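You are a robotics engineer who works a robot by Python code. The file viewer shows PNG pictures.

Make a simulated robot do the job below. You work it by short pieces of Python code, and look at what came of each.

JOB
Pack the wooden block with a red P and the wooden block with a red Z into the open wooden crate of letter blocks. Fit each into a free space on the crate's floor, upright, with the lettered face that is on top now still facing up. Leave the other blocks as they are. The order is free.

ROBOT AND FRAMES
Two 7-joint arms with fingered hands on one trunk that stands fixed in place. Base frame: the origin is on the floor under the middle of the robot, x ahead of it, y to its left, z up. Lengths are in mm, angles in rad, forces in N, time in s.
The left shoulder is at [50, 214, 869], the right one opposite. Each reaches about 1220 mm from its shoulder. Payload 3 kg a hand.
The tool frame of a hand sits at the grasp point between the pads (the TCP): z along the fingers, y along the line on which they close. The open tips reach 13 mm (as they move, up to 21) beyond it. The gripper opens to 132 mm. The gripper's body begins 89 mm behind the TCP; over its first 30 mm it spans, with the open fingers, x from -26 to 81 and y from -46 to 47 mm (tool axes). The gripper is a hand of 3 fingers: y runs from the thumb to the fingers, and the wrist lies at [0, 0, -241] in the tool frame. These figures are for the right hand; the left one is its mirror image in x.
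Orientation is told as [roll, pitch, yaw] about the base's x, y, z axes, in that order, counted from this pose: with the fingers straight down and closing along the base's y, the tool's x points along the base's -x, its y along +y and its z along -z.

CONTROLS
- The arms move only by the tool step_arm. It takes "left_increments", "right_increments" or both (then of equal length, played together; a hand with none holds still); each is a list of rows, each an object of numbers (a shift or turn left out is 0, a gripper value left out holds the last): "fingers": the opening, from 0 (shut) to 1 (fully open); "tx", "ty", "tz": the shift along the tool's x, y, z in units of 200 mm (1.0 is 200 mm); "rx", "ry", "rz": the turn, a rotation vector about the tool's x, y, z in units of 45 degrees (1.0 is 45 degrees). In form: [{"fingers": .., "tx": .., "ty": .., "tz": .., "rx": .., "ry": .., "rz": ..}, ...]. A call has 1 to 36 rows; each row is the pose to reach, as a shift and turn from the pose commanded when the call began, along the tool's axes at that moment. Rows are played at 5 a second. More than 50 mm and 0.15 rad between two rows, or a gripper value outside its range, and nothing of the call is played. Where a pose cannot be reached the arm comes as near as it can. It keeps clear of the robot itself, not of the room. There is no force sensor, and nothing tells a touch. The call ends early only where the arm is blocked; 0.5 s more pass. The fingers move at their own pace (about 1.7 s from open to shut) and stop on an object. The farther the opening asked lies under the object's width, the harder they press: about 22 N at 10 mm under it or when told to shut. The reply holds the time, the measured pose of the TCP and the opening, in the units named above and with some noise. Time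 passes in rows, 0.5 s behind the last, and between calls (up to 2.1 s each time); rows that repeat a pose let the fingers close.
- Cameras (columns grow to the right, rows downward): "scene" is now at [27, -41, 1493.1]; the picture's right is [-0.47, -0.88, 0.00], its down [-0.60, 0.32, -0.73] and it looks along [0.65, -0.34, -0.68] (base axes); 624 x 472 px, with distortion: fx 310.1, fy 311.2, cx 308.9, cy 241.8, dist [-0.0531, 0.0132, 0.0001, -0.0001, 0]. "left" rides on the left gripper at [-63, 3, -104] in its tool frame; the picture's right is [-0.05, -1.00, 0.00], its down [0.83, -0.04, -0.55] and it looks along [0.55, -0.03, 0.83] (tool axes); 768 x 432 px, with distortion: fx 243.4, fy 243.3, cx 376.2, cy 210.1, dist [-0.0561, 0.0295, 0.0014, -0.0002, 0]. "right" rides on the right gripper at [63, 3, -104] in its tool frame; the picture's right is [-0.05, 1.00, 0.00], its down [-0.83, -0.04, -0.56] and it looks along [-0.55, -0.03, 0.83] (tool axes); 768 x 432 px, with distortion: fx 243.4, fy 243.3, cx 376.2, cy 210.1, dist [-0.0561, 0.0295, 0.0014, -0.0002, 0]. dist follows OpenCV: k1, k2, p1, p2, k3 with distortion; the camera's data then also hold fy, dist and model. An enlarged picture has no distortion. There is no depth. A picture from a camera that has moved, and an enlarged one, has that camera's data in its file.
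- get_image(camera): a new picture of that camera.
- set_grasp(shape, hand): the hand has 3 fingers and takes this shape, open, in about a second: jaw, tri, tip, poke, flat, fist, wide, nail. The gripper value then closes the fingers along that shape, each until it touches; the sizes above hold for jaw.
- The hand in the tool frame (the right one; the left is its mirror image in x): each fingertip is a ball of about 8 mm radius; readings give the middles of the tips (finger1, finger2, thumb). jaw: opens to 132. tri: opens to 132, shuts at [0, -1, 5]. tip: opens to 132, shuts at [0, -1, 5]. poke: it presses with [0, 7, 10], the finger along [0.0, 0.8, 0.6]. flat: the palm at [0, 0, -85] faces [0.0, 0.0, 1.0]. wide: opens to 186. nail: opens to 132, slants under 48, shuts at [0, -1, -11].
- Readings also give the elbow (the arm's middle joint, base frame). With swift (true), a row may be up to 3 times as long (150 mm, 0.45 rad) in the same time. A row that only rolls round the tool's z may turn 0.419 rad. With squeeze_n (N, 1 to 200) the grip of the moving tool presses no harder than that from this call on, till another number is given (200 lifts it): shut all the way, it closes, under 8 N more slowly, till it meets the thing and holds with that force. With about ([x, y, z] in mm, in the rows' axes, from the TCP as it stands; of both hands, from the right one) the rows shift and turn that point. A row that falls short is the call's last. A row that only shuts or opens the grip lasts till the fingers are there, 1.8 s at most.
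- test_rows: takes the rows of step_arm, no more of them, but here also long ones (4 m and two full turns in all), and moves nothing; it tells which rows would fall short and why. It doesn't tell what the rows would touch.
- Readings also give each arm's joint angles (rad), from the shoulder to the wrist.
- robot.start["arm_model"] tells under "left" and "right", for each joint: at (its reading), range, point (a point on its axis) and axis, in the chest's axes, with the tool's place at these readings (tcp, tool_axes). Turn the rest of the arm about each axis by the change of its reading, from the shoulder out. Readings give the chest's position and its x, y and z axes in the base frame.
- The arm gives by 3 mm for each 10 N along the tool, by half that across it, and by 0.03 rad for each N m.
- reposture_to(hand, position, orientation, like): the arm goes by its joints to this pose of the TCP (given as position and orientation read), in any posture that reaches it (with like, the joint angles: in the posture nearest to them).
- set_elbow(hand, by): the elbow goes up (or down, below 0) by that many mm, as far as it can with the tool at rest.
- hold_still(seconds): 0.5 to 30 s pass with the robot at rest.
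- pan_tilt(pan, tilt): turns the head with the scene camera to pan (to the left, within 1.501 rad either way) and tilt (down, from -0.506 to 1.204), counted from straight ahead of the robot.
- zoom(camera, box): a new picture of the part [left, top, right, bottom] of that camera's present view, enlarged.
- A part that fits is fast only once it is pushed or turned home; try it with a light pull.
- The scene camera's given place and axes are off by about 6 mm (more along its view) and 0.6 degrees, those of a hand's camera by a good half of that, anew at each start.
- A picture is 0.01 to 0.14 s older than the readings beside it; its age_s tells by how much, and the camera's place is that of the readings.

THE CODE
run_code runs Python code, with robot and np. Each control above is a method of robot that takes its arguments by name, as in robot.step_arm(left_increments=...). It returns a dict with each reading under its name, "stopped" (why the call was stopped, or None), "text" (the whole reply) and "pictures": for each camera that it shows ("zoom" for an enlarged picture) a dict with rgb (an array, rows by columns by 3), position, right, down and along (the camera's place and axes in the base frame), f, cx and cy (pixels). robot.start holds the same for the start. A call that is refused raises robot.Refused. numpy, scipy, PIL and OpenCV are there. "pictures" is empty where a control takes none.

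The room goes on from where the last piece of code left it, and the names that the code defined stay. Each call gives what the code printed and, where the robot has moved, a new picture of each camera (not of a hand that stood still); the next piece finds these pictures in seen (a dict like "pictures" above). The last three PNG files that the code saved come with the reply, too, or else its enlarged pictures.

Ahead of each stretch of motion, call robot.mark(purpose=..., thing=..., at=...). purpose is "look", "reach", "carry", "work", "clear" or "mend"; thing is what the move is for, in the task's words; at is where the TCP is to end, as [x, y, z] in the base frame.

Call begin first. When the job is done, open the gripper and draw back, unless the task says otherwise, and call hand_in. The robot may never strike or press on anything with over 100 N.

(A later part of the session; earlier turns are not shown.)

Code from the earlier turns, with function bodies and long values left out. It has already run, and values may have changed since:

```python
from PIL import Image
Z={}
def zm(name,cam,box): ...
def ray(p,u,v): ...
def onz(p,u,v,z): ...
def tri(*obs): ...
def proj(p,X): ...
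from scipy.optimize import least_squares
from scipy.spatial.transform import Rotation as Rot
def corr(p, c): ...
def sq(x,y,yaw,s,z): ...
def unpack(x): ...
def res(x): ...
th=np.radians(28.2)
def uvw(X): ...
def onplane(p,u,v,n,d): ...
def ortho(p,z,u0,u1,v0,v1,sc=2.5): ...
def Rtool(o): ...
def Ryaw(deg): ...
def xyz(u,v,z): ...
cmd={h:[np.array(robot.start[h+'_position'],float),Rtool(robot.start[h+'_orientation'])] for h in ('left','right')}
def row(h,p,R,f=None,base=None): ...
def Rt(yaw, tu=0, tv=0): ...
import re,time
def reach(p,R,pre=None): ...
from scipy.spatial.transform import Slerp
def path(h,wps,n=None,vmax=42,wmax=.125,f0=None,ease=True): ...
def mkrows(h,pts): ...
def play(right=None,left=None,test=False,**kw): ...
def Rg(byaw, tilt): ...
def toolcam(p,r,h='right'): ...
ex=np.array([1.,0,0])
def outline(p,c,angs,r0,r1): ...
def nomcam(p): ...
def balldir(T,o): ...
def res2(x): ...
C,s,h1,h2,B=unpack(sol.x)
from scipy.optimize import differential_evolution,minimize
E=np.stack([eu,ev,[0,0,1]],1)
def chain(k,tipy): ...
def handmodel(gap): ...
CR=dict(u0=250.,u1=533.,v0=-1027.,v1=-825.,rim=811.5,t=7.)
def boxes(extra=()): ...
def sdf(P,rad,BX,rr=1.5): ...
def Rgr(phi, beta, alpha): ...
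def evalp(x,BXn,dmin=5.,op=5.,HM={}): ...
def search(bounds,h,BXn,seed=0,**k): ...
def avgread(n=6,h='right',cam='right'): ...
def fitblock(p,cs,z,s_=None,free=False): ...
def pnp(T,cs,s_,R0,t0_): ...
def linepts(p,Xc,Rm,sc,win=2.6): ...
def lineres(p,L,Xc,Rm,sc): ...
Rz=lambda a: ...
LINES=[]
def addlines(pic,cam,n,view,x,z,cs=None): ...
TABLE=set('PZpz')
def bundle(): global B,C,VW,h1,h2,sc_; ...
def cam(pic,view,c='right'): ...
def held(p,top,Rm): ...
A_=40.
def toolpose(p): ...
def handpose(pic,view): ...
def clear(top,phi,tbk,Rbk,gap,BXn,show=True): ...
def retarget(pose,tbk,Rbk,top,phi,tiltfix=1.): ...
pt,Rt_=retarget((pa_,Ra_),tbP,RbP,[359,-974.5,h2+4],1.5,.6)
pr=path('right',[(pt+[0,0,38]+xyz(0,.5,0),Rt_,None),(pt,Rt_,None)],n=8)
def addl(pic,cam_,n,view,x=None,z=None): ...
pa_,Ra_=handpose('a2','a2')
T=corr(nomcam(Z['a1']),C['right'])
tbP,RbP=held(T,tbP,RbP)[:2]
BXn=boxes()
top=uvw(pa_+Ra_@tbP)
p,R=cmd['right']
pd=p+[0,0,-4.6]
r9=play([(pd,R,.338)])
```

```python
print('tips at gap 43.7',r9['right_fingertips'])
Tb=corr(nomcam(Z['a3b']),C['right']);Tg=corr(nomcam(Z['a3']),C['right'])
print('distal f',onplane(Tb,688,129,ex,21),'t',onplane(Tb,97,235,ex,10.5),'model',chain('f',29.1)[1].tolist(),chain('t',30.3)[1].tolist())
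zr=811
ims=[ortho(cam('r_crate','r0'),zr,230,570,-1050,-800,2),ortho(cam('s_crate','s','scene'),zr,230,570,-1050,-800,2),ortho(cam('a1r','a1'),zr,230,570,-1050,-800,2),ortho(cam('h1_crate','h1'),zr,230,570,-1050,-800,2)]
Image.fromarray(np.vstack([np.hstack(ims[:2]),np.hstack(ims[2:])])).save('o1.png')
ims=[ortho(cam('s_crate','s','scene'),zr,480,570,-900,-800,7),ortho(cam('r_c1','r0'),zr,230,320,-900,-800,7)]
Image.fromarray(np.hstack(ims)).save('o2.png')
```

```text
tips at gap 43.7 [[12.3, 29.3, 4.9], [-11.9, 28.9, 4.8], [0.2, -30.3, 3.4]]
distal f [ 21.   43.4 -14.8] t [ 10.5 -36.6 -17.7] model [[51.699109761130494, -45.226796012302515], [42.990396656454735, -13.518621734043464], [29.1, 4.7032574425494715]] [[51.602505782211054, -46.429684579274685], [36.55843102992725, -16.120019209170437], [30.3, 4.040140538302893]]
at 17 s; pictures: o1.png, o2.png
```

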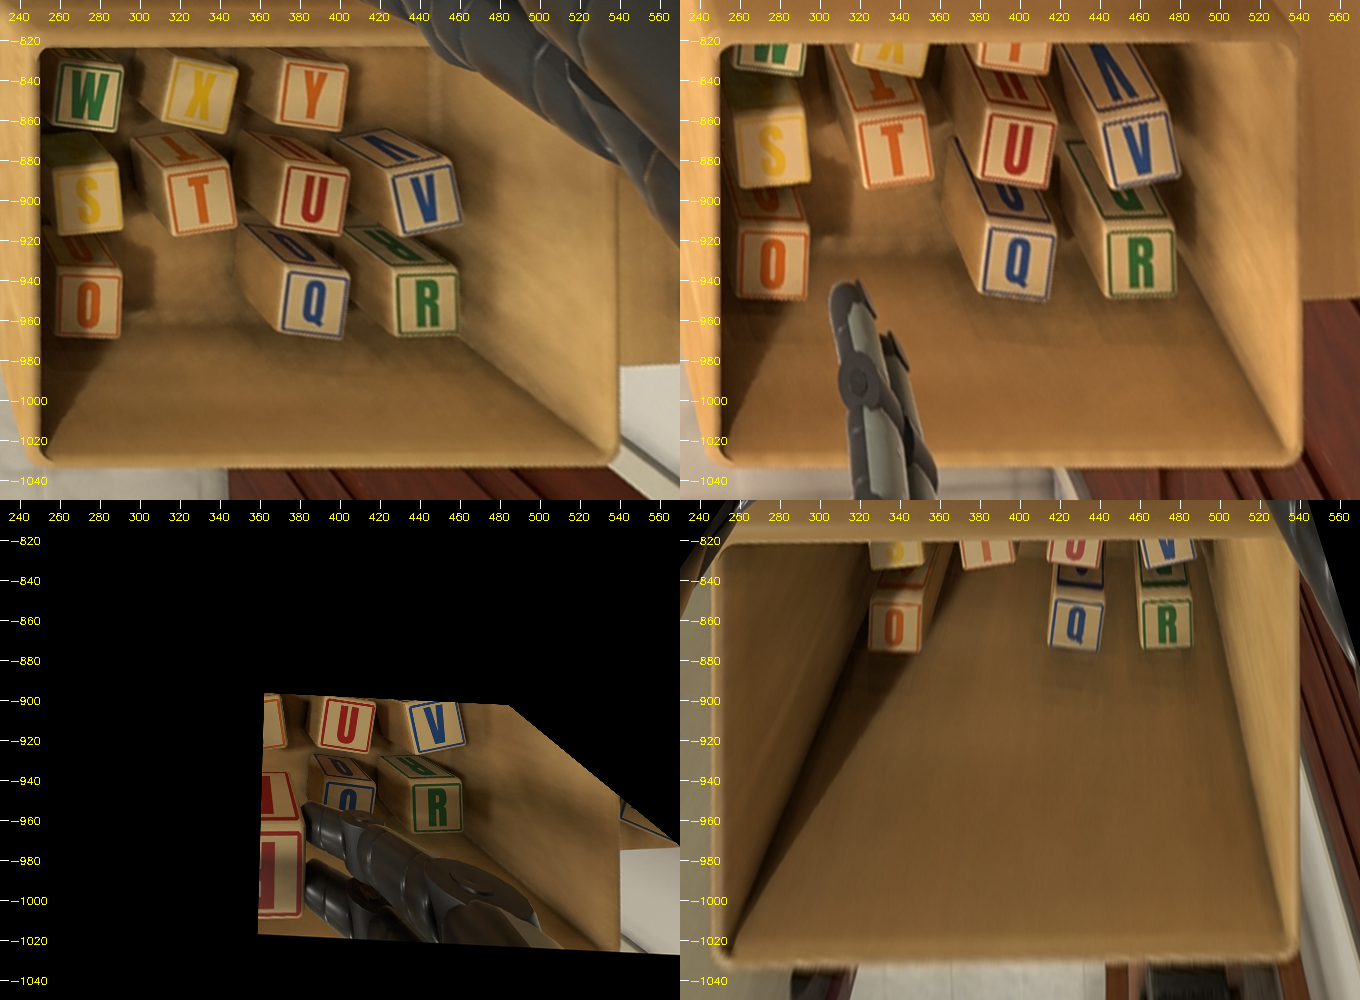

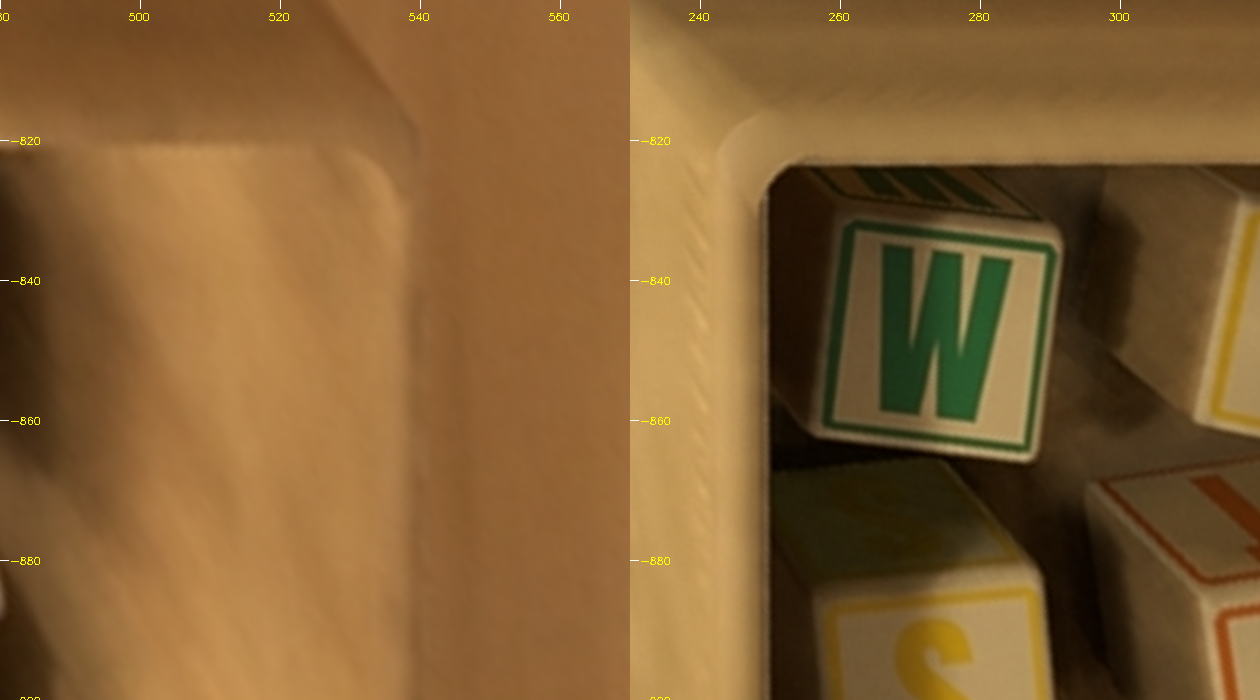

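```python
CR.update(u0=249.5,u1=532.,v0=-1027.5,v1=-823.3,rim=810.3,t=60.)
def boxes2():
    n,b=boxes();k=[n.index(q) for q in ('U','V','Y','near','end')];b=b[k].copy();b[3,4]=300;b[4,5]=300
    return [n[i] for i in k],b
BXn=boxes2()
def search2(bounds,h,seed=0,**k):
    def f(x):
        D,Db,rw,_=evalp(np.r_[x,h],BXn,**k);return -min(D.min(),Db.min()-1.5)+max(0,rw-814)
    o=differential_evolution(f,bounds,seed=seed,popsize=12,maxiter=90,tol=1e-3,polish=False)
    D,Db,rw,_=evalp(np.r_[o.x,h],BXn,**k)
    print('h',h,'x',o.x,'clear',round(-o.fun,1),{n:round(float(d),1) for n,d in zip(BXn[0],D) if d<6},{n:round(float(d),1) for n,d in zip(BXn[0],Db) if d<8},round(rw))
    return o.x
t0=time.time()
for h in (0,4,8):
    for ph,bb in (((10,60),(0,35)),((190,240),(-35,0))):
        for al in ((-15,20),(-3,3)):
            search2([(462,512),(-890,-850),ph,bb,al],h,op=4.,dmin=5.)
print(time.time()-t0)
```

```text
h 0 x [ 479.  -878.6   32.1    9.     7.2] clear 1.5 {'U': 1.9, 'Y': 1.5, 'near': 1.5, 'end': 1.5} {'V': 3.0} 814
h 0 x [ 470.3 -884.8   26.     9.5    1.4] clear 0.8 {'U': 1.1, 'Y': 0.8, 'end': 2.2} {'V': 2.3, 'Y': 2.3} 814
h 0 x [ 469.1 -881.   227.8  -12.9   -1.8] clear -1.0 {'U': -0.9, 'V': -1.0, 'Y': -1.0, 'near': -1.0} {'V': 0.5, 'Y': 0.5} 798
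h 0 x [ 469.1 -881.   227.8  -12.9   -1.9] clear -1.0 {'U': -0.9, 'V': -1.0, 'Y': -1.0, 'near': -1.0} {'V': 0.5, 'Y': 0.5} 798
h 4 x [ 480.1 -877.3   33.6    8.9    9.9] clear 2.3 {'U': 2.3, 'Y': 2.3, 'near': 2.3, 'end': 2.3} {'V': 3.8} 814
h 4 x [ 470.5 -884.7   25.6   10.5   -1.6] clear 1.0 {'U': 1.7, 'Y': 1.0, 'end': 1.8} {'V': 2.5, 'Y': 2.5} 813
h 4 x [ 486.8 -872.3  217.8   -9.8   -3. ] clear 0.7 {'V': 0.7, 'Y': 0.7, 'near': 0.7, 'end': 0.7} {'V': 6.6} 813
h 4 x [ 486.7 -872.3  217.9   -9.6   -3. ] clear 0.7 {'V': 0.7, 'Y': 0.7, 'near': 0.7, 'end': 0.7} {'V': 6.6} 814
h 8 x [ 480.7 -875.8   36.     9.1   12.2] clear 3.1 {'U': 3.1, 'Y': 3.1, 'near': 3.2, 'end': 3.1} {'V': 4.7} 814
h 8 x [ 477.  -878.3   30.7    9.     3. ] clear 2.4 {'Y': 2.4, 'near': 2.5, 'end': 2.4} {'V': 4.0, 'Y': 7.8} 814
h 8 x [ 485.1 -873.1  215.2   -9.5   -0.8] clear 2.7 {'V': 2.7, 'Y': 2.7, 'near': 2.7, 'end': 2.7} {'V': 6.6} 814
h 8 x [ 485.1 -873.1  215.2   -9.5   -0.8] clear 2.7 {'V': 2.8, 'Y': 2.7, 'near': 2.7, 'end': 2.7} {'V': 6.6} 814
57.76725697517395
at 17 s; pictures: none, as the robot has not moved
```

```python
L0=corr(robot.start['pictures']['left'],C['left'])
for a,b in [(('s_Z',158,352),('l_z',195,408))]:
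    print('piano corner',tri((cam(a[0],'s','scene'),*a[1:]),(cam(b[0],'l0','left'),*b[1:])))
print([onz(L0,*q,745) for q in [(368,131),(410,156),(449,181)]],B['Z'])
def Rbase(az,beta,alpha):return Rgr(az,beta,alpha)
for al in (5,6,7):
  for h in (0,2):
    search2([(462,512),(-890,-850),(20,45),(9.5,9.6),(al,al+.1)],h,op=4.,dmin=5.)
```

```text
piano corner (array([593.3, -98.5, 739.1]), [0.3, 0.3])
[array([594.2, -96.9, 745. ]), array([ 532.8, -135.6,  745. ]), array([ 466.2, -175.4,  745. ])] [ 613.3 -162.3    0. ]
h 0 x [ 477.2 -879.6   31.2    9.5    5.1] clear 1.1 {'U': 2.8, 'Y': 1.1, 'near': 1.1, 'end': 1.5} {'V': 2.6} 812
h 2 x [ 477.5 -879.2   31.2    9.5    5. ] clear 1.4 {'U': 4.7, 'Y': 1.4, 'near': 1.4, 'end': 1.8} {'V': 2.9} 812
h 0 x [ 478.4 -879.1   31.4    9.5    6.1] clear 1.2 {'U': 2.4, 'Y': 1.2, 'near': 1.2, 'end': 1.2} {'V': 2.7} 812
h 2 x [ 479.2 -878.8   31.3    9.5    6.1] clear 1.4 {'U': 4.1, 'Y': 1.4, 'near': 1.4, 'end': 1.4} {'V': 2.9} 812
h 0 x [ 479.1 -878.7   31.8    9.5    7.1] clear 1.4 {'U': 2.1, 'Y': 1.4, 'near': 1.4, 'end': 1.4} {'V': 2.9} 812
h 2 x [ 479.7 -878.6   31.4    9.5    7.1] clear 1.5 {'U': 3.6, 'Y': 1.5, 'near': 1.5, 'end': 1.5} {'V': 3.0} 812
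at 17 s; pictures: none, as the robot has not moved
```

```python
RZ=Rgr(np.degrees(B['Z'][2])+90,9.3,6.0)
def grasp_tcp(c,R,dmin=5.):
    tips=np.array([[11.5,26.6,5.1],[-11.5,26.6,5.0],[0,-27.6,4.2]])@R.T
    mid=R@np.array([0,-.1,4.6])
    return np.array([c[0]-mid[0],c[1]-mid[1],h1-dmin-tips[:,2].max()])
gZ=grasp_tcp(B['Z'],RZ);hovZ=gZ+[0,0,36];print(gZ)
p0,R0=cmd['right']
pr1=path('right',[(p0+[0,0,38],R0,None)],n=4)
robot.mark(purpose='clear',thing='wooden block with a red P',at=pr1[-1][0].tolist())
sl=Slerp([0,1],Rot.from_matrix([R0,RZ]))
wps=[(p0+[0,0,22],R0,None),(p0+[0,0,48]+xyz(0,3,0),R0,None),(xyz(368,-925,848),R0,.36),(xyz(400,-810,866),sl(.2).as_matrix(),.43),(xyz(450,-560,850),sl(.8).as_matrix(),.5),(hovZ,RZ,.5)]
pr=path('right',wps,vmax=40)
print(len(pr));print(np.array([np.r_[uvw(q[0]),q[2]*132] for q in pr]))
t=robot.test_rows(right_increments=mkrows('right',pr))['text'];print(t)
if 'every row' in t:
    robot.mark(purpose='reach',thing='wooden block with a red Z',at=hovZ.tolist())
    r10=play(pr)
    zm('z1','right',[290,75,480,235])
    zm('s_c3','scene',[305,175,405,255])
```

```text
[ 612.5 -162.7  755.2]
22
[[ 358.7 -972.6  767.4   44.6]
 [ 358.7 -972.5  786.9   44.6]
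 [ 359.  -967.   815.6   44.7]
 [ 364.  -942.8  839.3   46.3]
 [ 370.6 -914.5  851.1   48.3]
 [ 378.8 -885.1  858.1   50.8]
 [ 388.1 -853.7  863.2   53.6]
 [ 397.  -821.9  865.8   56.1]
 [ 404.6 -790.8  865.9   57.8]
 [ 411.9 -759.3  865.3   59.4]
 [ 419.1 -727.6  864.1   61. ]
 [ 426.  -695.8  862.5   62.5]
 [ 432.6 -663.9  860.3   63.8]
 [ 438.6 -632.4  857.7   64.9]
 [ 444.  -601.2  854.7   65.6]
 [ 448.6 -570.6  851.3   66. ]
 [ 452.5 -540.6  846.2   66. ]
 [ 455.9 -511.2  835.7   66. ]
 [ 459.  -482.3  821.1   66. ]
 [ 461.4 -455.2  805.1   66. ]
 [ 462.6 -438.4  794.6   66. ]
 [ 462.9 -432.9  791.2   66. ]]
every row is in reach
right fingertips at the last pose, as now bent (base frame): [[601.0, -134.0, 787.0], [624.0, -134.0, 791.0], [613.0, -192.0, 786.0]]
right pos [612.3, -162.0, 791.3] uvw [ 463.1 -432.1  791.3] err [-0.2  0.7  0.1] roterr deg [-0.29, 0.42, -0.04] gap 64.6 tips [[12.1, 40.1, 4.8], [-11.6, 40.2, 5.3], [0.3, -41.7, 4.0]] joints [0.234, 0.182, -0.412, 0.459, 1.208, 0.26, -2.232] elbow [415.0, -118.4, 1252.2]
t 21.8 stopped None
z1 {'position': [533.5, -170.7, 885.4], 'right': [0.0338, 0.9938, 0.1064], 'down': [0.7368, -0.0966, 0.6692], 'along': [0.6753, 0.0558, -0.7354], 'f': 647.8, 'cx': 359.5, 'cy': 368.4, 'age_s': 0.055, 'rgb': (435, 768, 3)}
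s_c3 {'position': [27.0, -41.0, 1493.1], 'right': [-0.47, -0.8826, 0.0], 'down': [-0.6009, 0.32, -0.7325], 'along': [0.6466, -0.3443, -0.6807], 'f': 1820.1, 'cx': 39.1, 'cy': 393.6, 'age_s': 0.026, 'rgb': (471, 624, 3)}
at 22 s; pictures: scene, right, 124_zoom.png, 125_zoom.png
```

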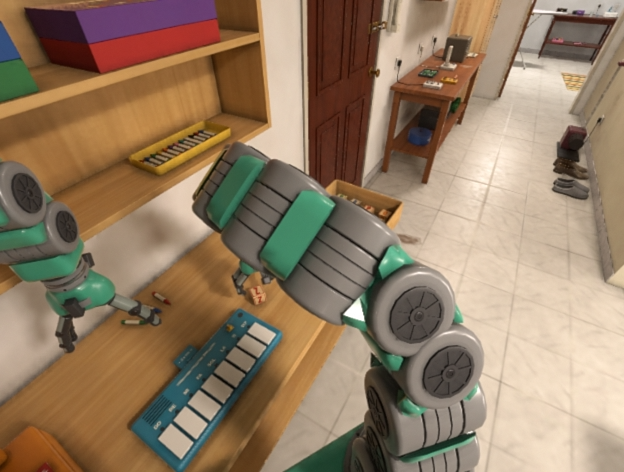

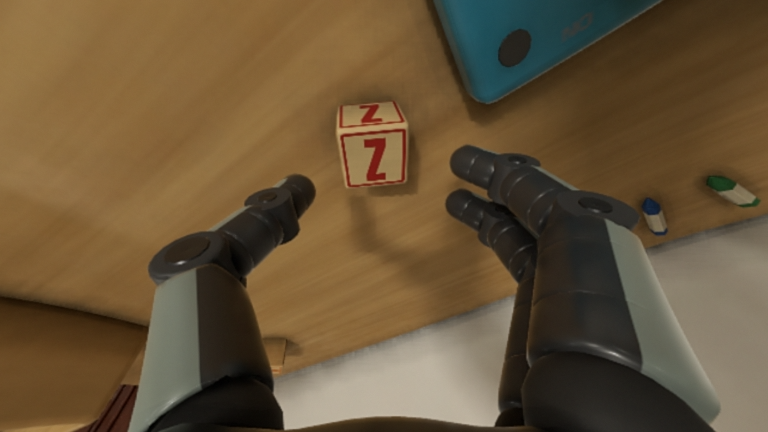

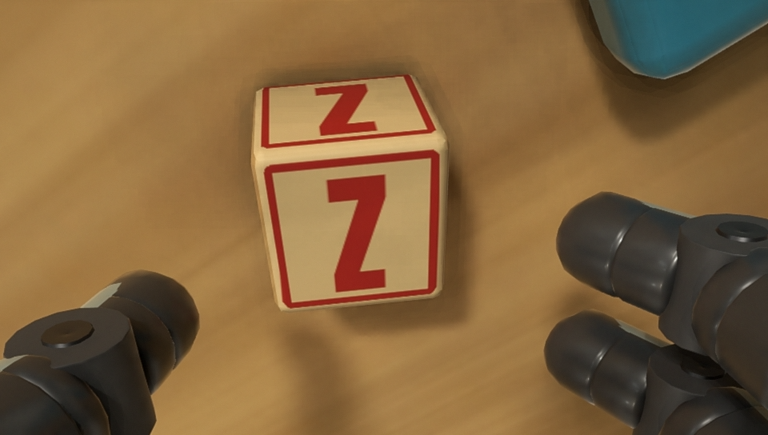

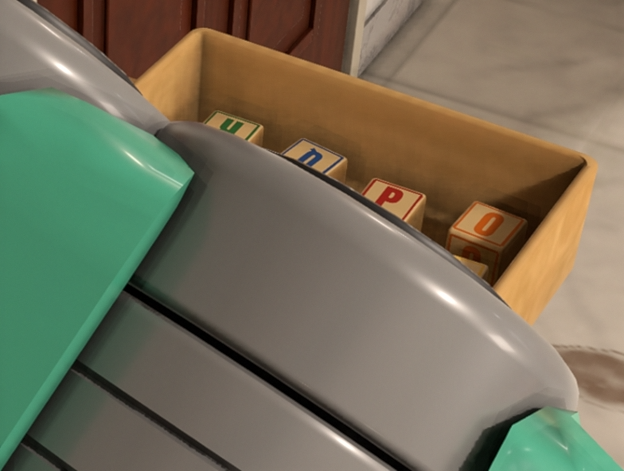

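```python
Zold=B['Z'].copy()
xz=addl('z1','right','Z','z1');bundle()
pz,Rz_=handpose('z1','z1');print(pz,cmd['right'][0],np.degrees(Rot.from_matrix(Rz_@cmd['right'][1].T).as_rotvec()))
RZ=Rgr(np.degrees(B['Z'][2])+90,9.3,6.0);gZ=grasp_tcp(B['Z'],RZ,5.2)
dR=RZ@Rz_.T;tgt=cmd['right'][0]+gZ-pz;Rtg=dR@cmd['right'][1];print(gZ,tgt)
if np.linalg.norm(B['Z'][:2]-Zold[:2])<3:
    pr=path('right',[(tgt,Rtg,.43)],n=6)
    robot.mark(purpose='reach',thing='wooden block with a red Z',at=gZ.tolist())
    r11=play(pr)
    zm('z2','right',[285,105,490,255])
```

```text
z1 Z [6 9 9 9] [ 463.6 -432.9] -27.0 rms 0.43
rms 0.29 sc 33.42 h 760.0 768.1
scene [-5.8 -1.8 -7.3] [-0.11, -0.3, 0.26]
left [ 0.7 -1.2  3.4] [0.02, 0.06, -0.02]
right [-1.4  3.3  5.9] [0.08, -0.14, -0.29]
a1 [-0.1 -0.1 -0.7] [0.01, 0.12, -0.04]
a2 [0.3 0.4 0.9] [-0.0, 0.02, -0.01]
g_P2 [-0.5  0.4 -0. ] [-0.03, -0.02, -0.0]
g_P3 [-0.2  0.3 -0.4] [-0.04, -0.02, -0.01]
g_P4 [-0.1  0.2  0.2] [-0.01, -0.01, 0.01]
h1 [-0.1 -0.4 -0.2] [0.04, -0.01, -0.0]
l0 [ 0.1 -0.1  0.1] [0.0, 0.01, -0.01]
r0 [ 0.6  0.3 -0.4] [0.01, -0.1, -0.01]
s [-0. -0. -0.] [-0.0, -0.0, 0.0]
z1 [-0.1 -0.4  1.1] [0.03, -0.02, 0.0]
O [ 293.  -987.5] -2.1
P [ 426.7 -695.5] -6.0
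Q [ 423.2 -987. ] -7.1
R [ 488.3 -986.7] 1.9
S [ 292.9 -927.2] 5.4
T [ 357.9 -927. ] 8.5
U [ 422.9 -926.8] -8.6
V [ 488.  -926.5] 11.7
W [ 292.6 -867.1] -7.0
X [ 357.6 -866.9] -11.8
Y [ 422.5 -866.7] -7.3
Z [ 463.4 -433.1] -27.1
p [ 468.2 -679. ] -8.5
[ 612.1 -163.1  791.4] [ 612.5 -162.7  791.2] [-0.4  0.4  0.1]
[ 612.4 -163.1  755.1] [ 612.8 -162.7  754.8]
right pos [612.8, -162.8, 755.5] uvw [ 463.1 -433.1  755.5] err [ 0.  -0.1  0.7] roterr deg [-0.43, 0.55, 0.07] gap 57.1 tips [[11.5, 35.9, 4.9], [-11.5, 35.7, 4.7], [0.0, -37.5, 3.5]] joints [0.213, 0.208, -0.389, 0.468, 1.258, 0.229, -2.307] elbow [430.7, -121.0, 1231.2]
t 23.5 stopped None
z2 {'position': [534.1, -170.2, 847.2], 'right': [0.0332, 0.993, 0.1133], 'down': [0.7321, -0.1013, 0.6737], 'along': [0.6804, 0.0606, -0.7303], 'f': 693.3, 'cx': 350.6, 'cy': 305.7, 'age_s': 0.04, 'rgb': (435, 768, 3)}
at 23 s; pictures: scene, right, 128_zoom.png
```

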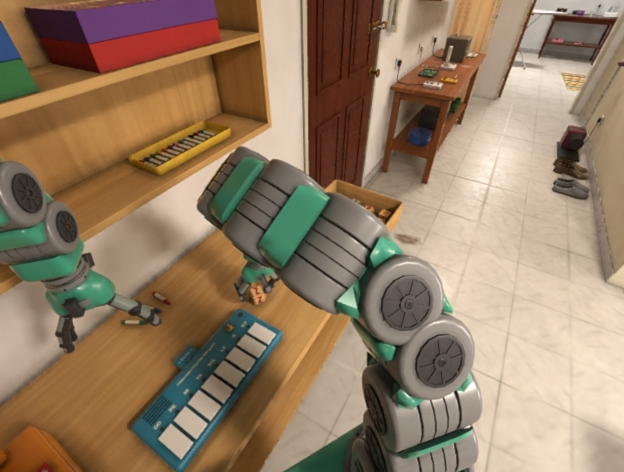

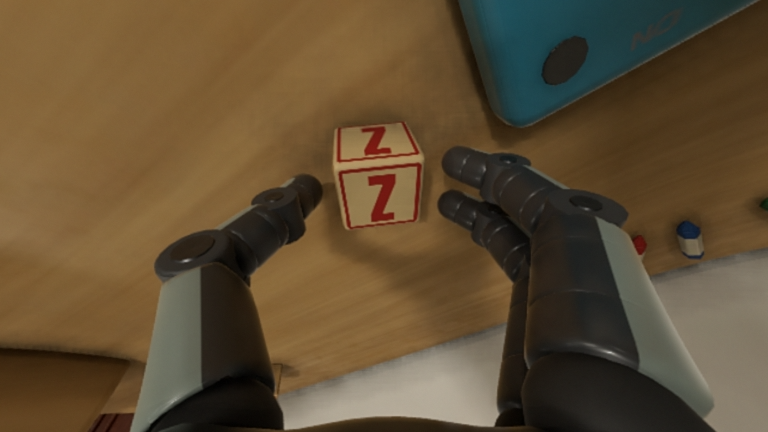

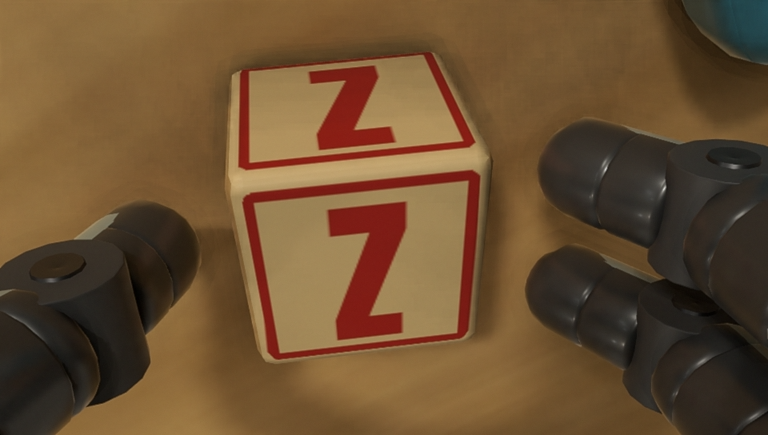

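```python
def held2(p,top,Rm,it=4):
    # like held(), with outliers dropped
    for i in range(it):
        sideR=np.stack([Rm[:,0],-Rm[:,2],Rm[:,1]],1)
        L1=linepts(p,top,Rm,sc_,win=2.2 if i>1 else 3);L2=linepts(p,top+A_/2*(Rm[:,1]-Rm[:,2]),sideR,sc_,win=2.2 if i>1 else 3)
        def f(x):
            R=Rm@Rot.from_rotvec(x[3:]).as_matrix();t=top+x[:3]
            return np.r_[lineres(p,L1,t,R,sc_),lineres(p,L2,t+A_/2*(R[:,1]-R[:,2]),np.stack([R[:,0],-R[:,2],R[:,1]],1),sc_)]
        o=least_squares(f,np.zeros(6),loss='cauchy',f_scale=.15);top=top+o.x[:3];Rm=Rm@Rot.from_rotvec(o.x[3:]).as_matrix()
    return top,Rm,np.median(np.abs(o.fun)),len(L1),len(L2)
RbZ0=Rgr(0,9.3,6.).T
T=corr(nomcam(Z['z2']),C['right'])
t0_,R0_,e=pnp(T,[(244,195),(480,168),(469,336),(272,360),(239,70),(432,54)],35.,RbZ0,[0,0,-3]);print(t0_,e)
tbZ,RbZ,*q=held2(T,t0_,R0_);print(tbZ,np.degrees(Rot.from_matrix(RbZ0.T@RbZ).as_rotvec()),q)
print('tips in block frame',(np.array([[11.5,26.3,5.1],[-11.3,26.3,5.0],[0,-27.4,4.2]])-tbZ)@RbZ)
pz,Rz_=handpose('z2','-');print('top',pz+Rz_@tbZ,np.degrees(Rot.from_matrix(Rz_@RbZ).as_euler('xyz')))
```

```text
[-0.9  0.7 -4.4] 2.178703775540498
[-0.8  0.4 -4.7] [-0.1  0.3 -0.2] [np.float64(0.03358973479889826), 36, 33]
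tips in block frame [[ 27.   10.7  -8.7]
 [ 26.7 -11.8  -5. ]
 [-26.6  -0.7 -11.9]]
top [ 613.  -162.1  759.7] [-0.2  0.3 90.9]
at 23 s; pictures: none, as the robot has not moved
```

```python
p,R=cmd['right']
robot.mark(purpose='reach',thing='wooden block with a red Z',at=gZ.tolist())
r12=play([(p,R,0.)],squeeze_n=8)
zm('z3','right',[285,105,490,255])
T=corr(nomcam(Z['z3']),C['right'])
tbZ,RbZ,*q=held2(T,tbZ,RbZ);print(tbZ,np.degrees(Rot.from_matrix(RbZ0.T@RbZ).as_rotvec()),q)
print('tips in block frame',(np.array(r12['right_fingertips'])-tbZ)@RbZ)
```

```text
right pos [611.3, -163.6, 755.2] uvw [ 461.4 -433.1  755.2] err [-1.5 -0.9  0.4] roterr deg [-0.43, 0.55, -0.05] gap 37.1 tips [[11.4, 26.1, 4.9], [-11.6, 26.7, 4.8], [0.3, -26.7, 3.6]] joints [0.211, 0.208, -0.389, 0.468, 1.258, 0.229, -2.311] elbow [430.7, -121.0, 1231.2]
t 25.0 stopped None
z3 {'position': [534.1, -171.4, 847.3], 'right': [0.0324, 0.9931, 0.113], 'down': [0.7332, -0.1005, 0.6726], 'along': [0.6793, 0.0611, -0.7313], 'f': 693.3, 'cx': 350.6, 'cy': 305.7, 'age_s': 0.024, 'rgb': (435, 768, 3)}
[-1.3  1.2 -5. ] [-0.4  0.1 -0.1] [np.float64(0.02822973332708756), 36, 32]
tips in block frame [[ 26.   11.1  -9. ]
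 [ 26.2 -11.6  -5.3]
 [-26.8   0.2 -11.7]]
at 25 s; pictures: scene, right, 131_zoom.png
```

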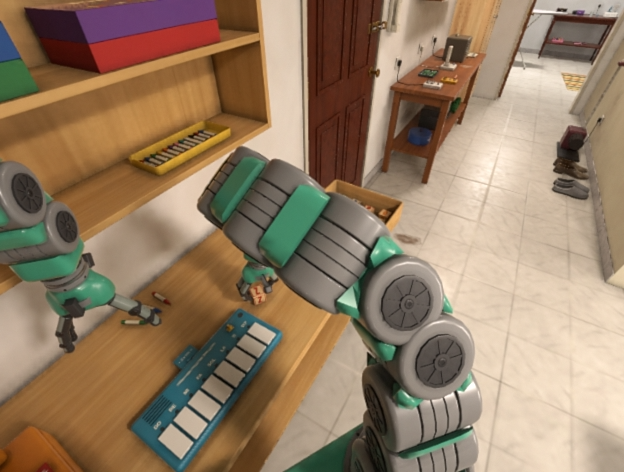

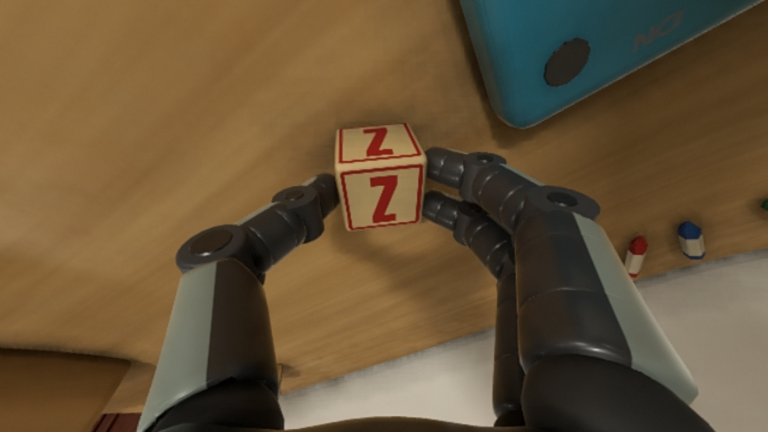

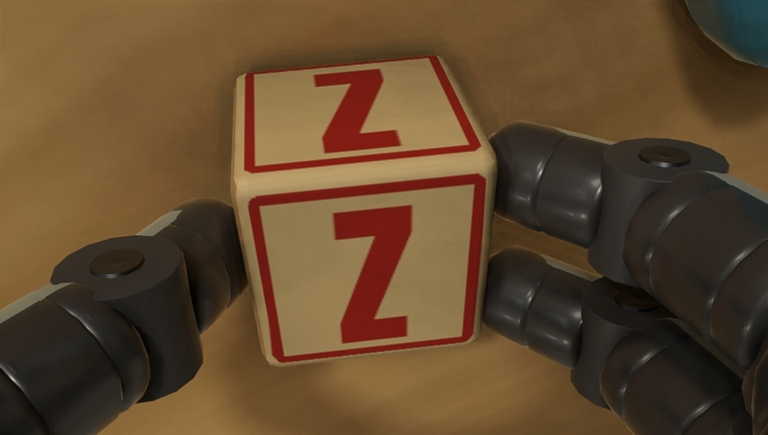

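```python
RB=E@Rz(np.radians(31.5))@RbZ.T
hovB=xyz(477.5,-879.5,h2+52)-RB@tbZ
p0,R0=cmd['right']
sl=Slerp([0,1],Rot.from_matrix([R0,RB]))
lean=lambda a,R:Rot.from_rotvec(np.radians(a)*np.array([-.37,-.93,0])).as_matrix()@R
wps=[(p0+[0,0,40]+xyz(0,-3,0),R0,None),(xyz(460,-540,845),sl(.3).as_matrix(),None),(xyz(458,-745,865),sl(.85).as_matrix(),None),(xyz(464,-835,866),lean(2,RB),None),(xyz(474,-872,848),lean(1.5,RB),None),(hovB,RB,None)]
pr=path('right',wps,vmax=38)
print(len(pr),(lean(5,np.eye(3))@[0,0,1]).round(2).tolist());print(np.array([uvw(q[0]) for q in pr]))
t=robot.test_rows(right_increments=mkrows('right',pr))['text'];print(t)
if 'every row' in t:
    robot.mark(purpose='carry',thing='wooden block with a red Z',at=hovB.tolist())
    r13=play(pr)
    zm('b1','right',[285,105,490,255])
    zm('b1l','right',[60,0,420,260])
    zm('b1r','right',[330,0,768,260])
```

```text
20 [-0.08, 0.03, 1.0]
[[ 463.2 -433.   761.9]
 [ 463.2 -434.2  781.7]
 [ 463.1 -439.6  803. ]
 [ 462.3 -461.2  819.9]
 [ 461.2 -493.7  833.3]
 [ 460.2 -527.9  842.6]
 [ 459.7 -557.3  848. ]
 [ 459.3 -586.6  852.4]
 [ 458.9 -616.5  856.2]
 [ 458.6 -646.9  859.4]
 [ 458.3 -677.4  862. ]
 [ 458.1 -708.   863.8]
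 [ 458.  -738.3  864.9]
 [ 458.5 -768.8  865.4]
 [ 460.4 -799.5  865.8]
 [ 463.3 -829.1  866. ]
 [ 469.8 -859.2  858.8]
 [ 475.1 -875.3  840.5]
 [ 476.5 -879.1  822. ]
 [ 476.7 -879.4  814.9]]
every row is in reach
right fingertips at the last pose, as now bent (base frame): [[839.0, -521.0, 813.0], [860.0, -534.0, 816.0], [823.0, -573.0, 810.0]]
right pos [834.7, -550.4, 815.6] uvw [ 475.5 -879.5  815.6] err [-1.  -0.7  0.7] roterr deg [-0.69, 0.43, -0.18] gap 37.1 tips [[12.0, 25.4, 4.8], [-11.6, 26.7, 4.8], [0.3, -26.7, 3.6]] joints [0.468, 0.527, -0.021, -0.079, 0.075, 0.571, -1.443] elbow [551.6, -451.1, 1085.7]
t 29.9 stopped None
b1 {'position': [764.0, -514.9, 907.7], 'right': [0.5457, 0.832, 0.0999], 'down': [0.5821, -0.4622, 0.669], 'along': [0.6029, -0.3069, -0.7365], 'f': 693.3, 'cx': 350.6, 'cy': 305.7, 'age_s': 0.032, 'rgb': (435, 768, 3)}
b1l {'position': [764.0, -514.9, 907.7], 'right': [0.5457, 0.832, 0.0999], 'down': [0.5821, -0.4622, 0.669], 'along': [0.6029, -0.3069, -0.7365], 'f': 396.3, 'cx': 606.2, 'cy': 352.7, 'age_s': 0.032, 'rgb': (435, 768, 3)}
b1r {'position': [764.0, -514.9, 907.7], 'right': [0.5457, 0.832, 0.0999], 'down': [0.5821, -0.4622, 0.669], 'along': [0.6029, -0.3069, -0.7365], 'f': 396.0, 'cx': 115.7, 'cy': 352.4, 'age_s': 0.032, 'rgb': (435, 768, 3)}
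at 30 s; pictures: scene, right, 135_zoom.png, 136_zoom.png, 137_zoom.png
```

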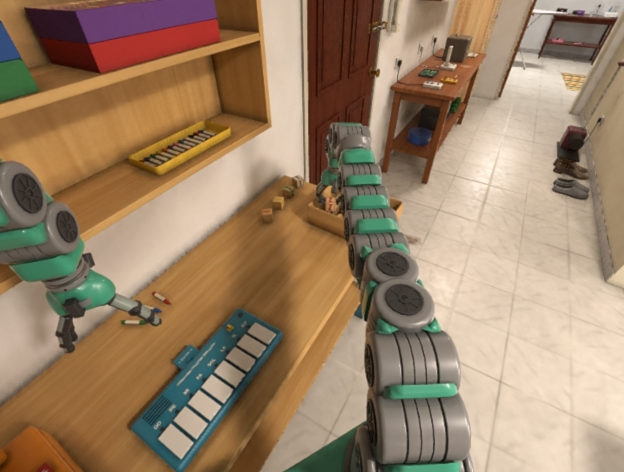

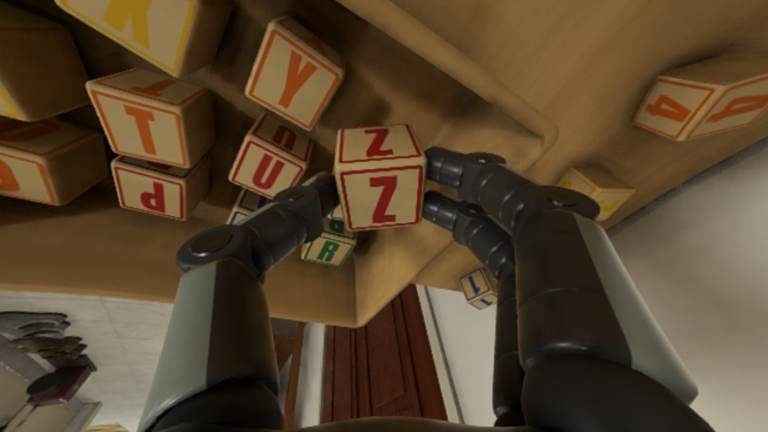

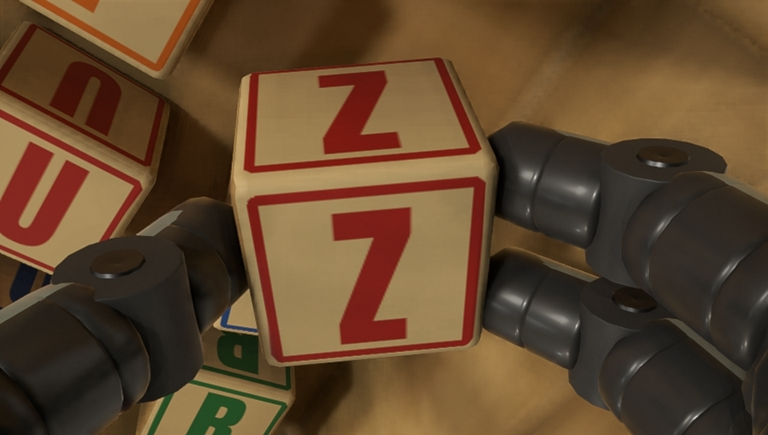

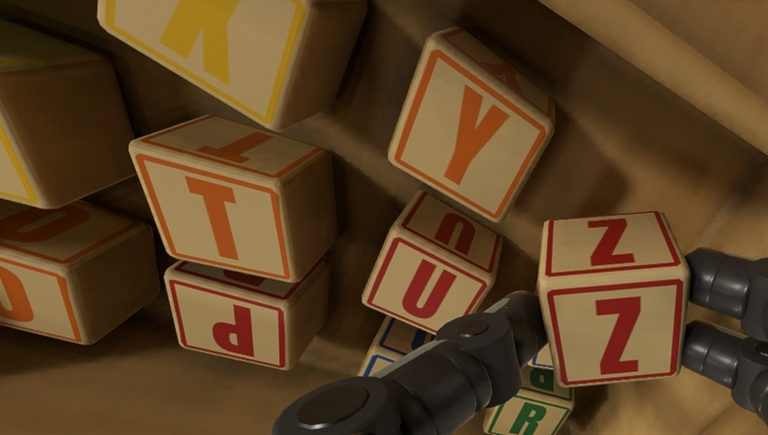

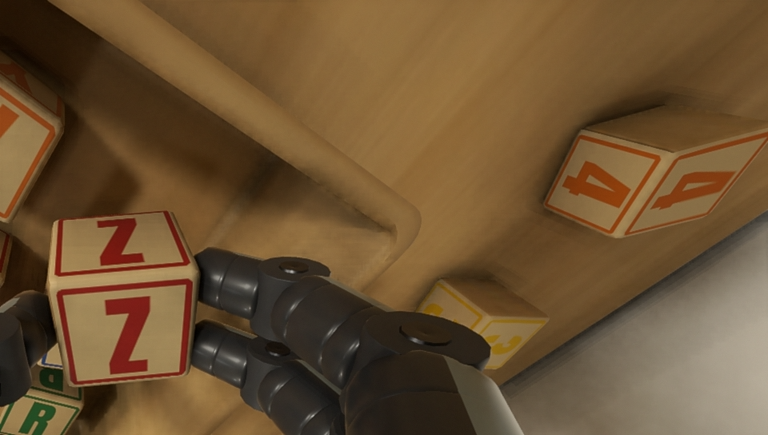

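```python
for n in 'YUTX':addl('b1l','right',n,'b1')
B['q']=np.r_[xyz(359.2,-974.2,0)[:2],th+np.radians(1.5)];addl('b1l','right','q','b1')
addl('b1l','right','R','b1')
bundle()
T=corr(nomcam(Z['b1']),C['right'])
tbZ,RbZ,*q=held2(T,tbZ,RbZ);print(tbZ,np.degrees(Rot.from_matrix(RbZ0.T@RbZ).as_rotvec()),q)
pb,Rb_=handpose('b1','b1');print('tcp',uvw(pb),'top',uvw(pb+Rb_@tbZ),np.degrees(Rot.from_matrix(E.T@Rb_@RbZ).as_euler('xyz')))
zm('b1c','right',[440,60,590,190])
Image.fromarray(np.hstack([ortho(cam('b1r','b1'),810,450,560,-900,-800,6),ortho(cam('b1c','b1'),810,470,560,-900,-800,6)])).save('o1.png')
```

```text
b1l Y [9 9 9 9] [ 422.9 -865.5] -7.5 rms 0.06
b1l U [5 9 9 4] [ 423.1 -925.3] -8.5 rms 0.07
b1l T [9 9 9 6] [ 358.4 -925.6] 8.3 rms 0.07
b1l X [9 0 0 9] [ 358.1 -865.6] -12.0 rms 0.05
b1l q [9 9 9 6] [ 359.4 -973.3] 1.9 rms 0.05
b1l R [6 8 7 0] [ 488.1 -985. ] 1.8 rms 0.05
rms 0.28 sc 33.4 h 760.1 768.3
scene [-5.4 -2.  -7.2] [-0.12, -0.32, 0.25]
left [ 0.8 -1.   3.6] [0.01, 0.06, -0.02]
right [-1.5  3.4  5.7] [0.09, -0.11, -0.31]
a1 [-0.1 -0.3 -0.8] [0.01, 0.12, -0.04]
a2 [0.4 0.2 0.8] [-0.0, 0.02, -0.01]
b1 [-0.4  0.6 -0. ] [-0.05, 0.01, -0.02]
g_P2 [-0.5  0.4 -0. ] [-0.03, -0.03, -0.0]
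g_P3 [-0.3  0.2 -0.3] [-0.03, -0.02, -0.01]
g_P4 [-0.2  0.1  0.2] [-0.01, -0.02, 0.01]
h1 [-0.2 -0.4 -0.2] [0.04, -0.02, -0.0]
l0 [ 0.1 -0.1  0.1] [0.0, 0.02, -0.01]
r0 [ 0.8  0.3 -0.3] [0.03, -0.11, -0.01]
s [-0. -0. -0.] [-0.0, -0.0, 0.0]
z1 [-0.  -0.5  1.2] [0.03, -0.01, 0.01]
O [ 293. -987.] -2.1
P [ 426.6 -695.2] -6.0
Q [ 423.1 -986.5] -7.1
R [ 488.2 -986.2] 1.9
S [ 292.9 -926.9] 5.4
T [ 357.9 -926.6] 8.5
U [ 422.8 -926.3] -8.6
V [ 487.9 -926.1] 11.8
W [ 292.6 -866.8] -7.0
X [ 357.6 -866.5] -11.9
Y [ 422.5 -866.3] -7.3
Z [ 463.2 -433. ] -27.1
p [ 468.1 -678.7] -8.4
q [ 358.9 -974.5] 1.9
[-1.4  0.9 -5.4] [-0.7 -1.6  0. ] [np.float64(0.03504107348197216), 36, 28]
tcp [ 475.6 -879.2  815.2] top [ 476.2 -879.4  820.8] [-0.3 -0.9 31.7]
b1c {'position': [764.0, -514.9, 907.7], 'right': [0.5457, 0.832, 0.0999], 'down': [0.5821, -0.4622, 0.669], 'along': [0.6029, -0.3069, -0.7365], 'f': 787.7, 'cx': -75.9, 'cy': 500.6, 'age_s': 0.032, 'rgb': (435, 768, 3)}
at 30 s; pictures: o1.png
```

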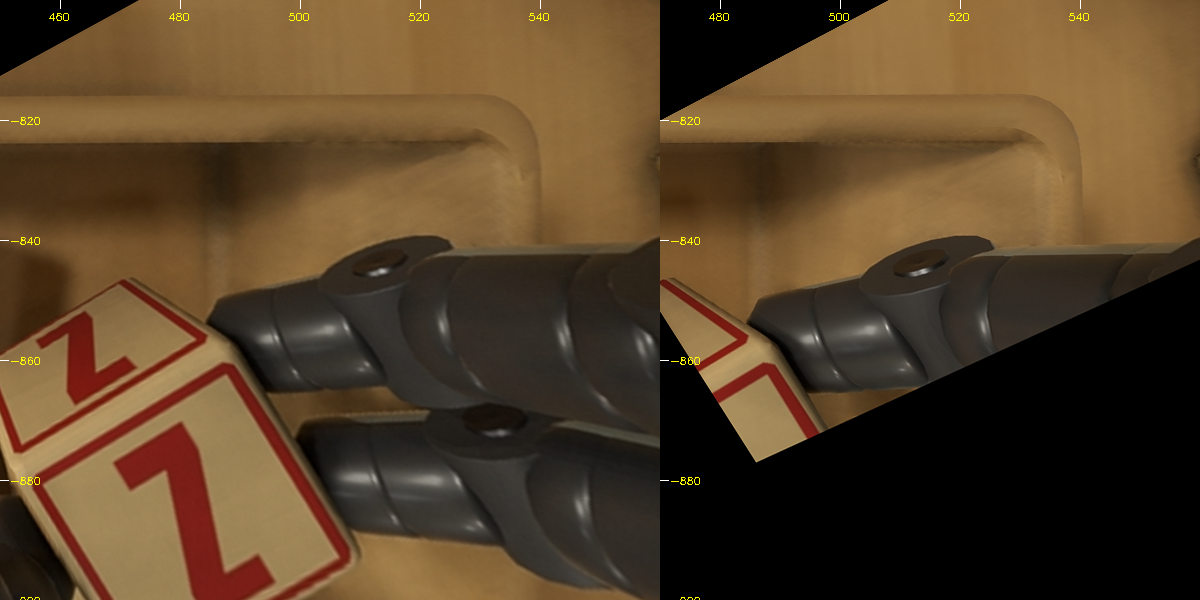

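```python
CR.update(u1=532.3,v1=-823.4);BXn=boxes2()
def fopt(x,h,gap=42.6):
    D,Db=clear([x[0],x[1],h2+h],x[2],tbZ,RbZ,gap,BXn,False);return -min(D.min(),Db.min()-1)
for h in (0,1.5,3):
    o=differential_evolution(fopt,[(468,488),(-886,-872),(24,40)],args=(h,),seed=1,popsize=10,maxiter=40,polish=False)
    print(h,round(-o.fun,1),end=' ');clear([*o.x[:2],h2+h],round(o.x[2],1),tbZ,RbZ,42.6,BXn)
    if h==0:best=o.x
for dz in (5,10,15,20,30,40):clear([*best[:2],h2+dz],best[2].round(1),tbZ,RbZ,37,BXn)
```

```text
0 1.2 [ 475.4 -880.   768.3] 32.1 42.6 {'U': 1.5, 'Y': 1.2, 'near': 1.2, 'end': 1.3} block {'V': 2.2, 'Y': 6.5} 816
1.5 1.4 [ 476.3 -879.7  769.8] 31.6 42.6 {'U': 3.1, 'Y': 1.4, 'near': 1.5, 'end': 1.5} block {'V': 2.5, 'Y': 7.3} 816
3 1.8 [ 476.9 -879.2  771.3] 31.6 42.6 {'U': 4.6, 'Y': 1.7, 'near': 1.8, 'end': 1.8} block {'V': 2.8, 'Y': 7.9} 816
[ 475.4 -880.   773.3] 32.1 37 {'U': 5.5, 'Y': 2.6, 'near': 3.0, 'end': 4.9} block {'V': 2.2, 'Y': 6.5} 816
[ 475.4 -880.   778.3] 32.1 37 {'U': 6.6, 'Y': 4.0, 'near': 4.9} block {'V': 2.2, 'Y': 6.5} 816
[ 475.4 -880.   783.3] 32.1 37 {'Y': 5.5} block {'V': 2.2, 'Y': 6.5} 816
[ 475.4 -880.   788.3] 32.1 37 {} block {'V': 2.2, 'Y': 6.5} 816
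[ 475.4 -880.   798.3] 32.1 37 {} block {'V': 2.2, 'Y': 6.5} 816
[ 475.4 -880.   808.3] 32.1 37 {} block {'V': 3.4, 'Y': 7.1} 816
at 30 s; pictures: none, as the robot has not moved
```

```python
pt,Rt_=retarget((pb,Rb_),tbZ,RbZ,[476.2,-879.0,h2+8],32.0,.8)
pr=path('right',[(pt+[0,0,32]+xyz(.4,.8,0),Rt_,None),(pt,Rt_,None)],n=8)
print(np.array([uvw(q[0]) for q in pr]))
t=robot.test_rows(right_increments=mkrows('right',pr+[(pt+[0,0,-8]+xyz(-.6,-1,0),Rt_,None)]))['text'];print(t)
if 'every row' in t:
    robot.mark(purpose='carry',thing='wooden block with a red Z',at=pt.tolist())
    r14=play(pr)
    zm('b2','right',[285,105,490,255])
    zm('b2l','right',[60,0,420,260])
    zm('b2r','right',[330,60,768,320])
```

```text
[[ 476.8 -879.2  813.2]
 [ 476.9 -878.5  808.3]
 [ 477.  -878.2  800.6]
 [ 477.  -878.2  792.7]
 [ 477.  -878.3  784.7]
 [ 476.8 -878.6  777. ]
 [ 476.7 -878.9  772. ]
 [ 476.6 -879.   770.4]]
every row is in reach
right fingertips at the last pose, as now bent (base frame): [[838.0, -524.0, 760.0], [859.0, -535.0, 763.0], [822.0, -574.0, 758.0]]
right pos [835.1, -551.1, 773.3] uvw [ 475.6 -880.3  773.3] err [-0.3 -1.7  2.9] roterr deg [-0.48, 0.51, 0.03] gap 37.1 tips [[12.0, 25.4, 4.8], [-11.6, 26.7, 4.8], [0.3, -26.7, 3.6]] joints [0.429, 0.534, 0.002, -0.056, 0.07, 0.536, -1.47] elbow [556.8, -446.6, 1068.1]
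t 31.9 stopped None
b2 {'position': [764.8, -515.9, 866.2], 'right': [0.5396, 0.837, 0.0913], 'down': [0.5918, -0.4541, 0.666], 'along': [0.5989, -0.3053, -0.7403], 'f': 693.3, 'cx': 350.6, 'cy': 305.7, 'age_s': 0.034, 'rgb': (435, 768, 3)}
b2l {'position': [764.8, -515.9, 866.2], 'right': [0.5396, 0.837, 0.0913], 'down': [0.5918, -0.4541, 0.666], 'along': [0.5989, -0.3053, -0.7403], 'f': 396.3, 'cx': 606.2, 'cy': 352.7, 'age_s': 0.034, 'rgb': (435, 768, 3)}
b2r {'position': [764.8, -515.9, 866.2], 'right': [0.5396, 0.837, 0.0913], 'down': [0.5918, -0.4541, 0.666], 'along': [0.5989, -0.3053, -0.7403], 'f': 396.2, 'cx': 114.5, 'cy': 252.1, 'age_s': 0.034, 'rgb': (435, 768, 3)}
at 32 s; pictures: scene, right, 142_zoom.png, 143_zoom.png, 144_zoom.png
```

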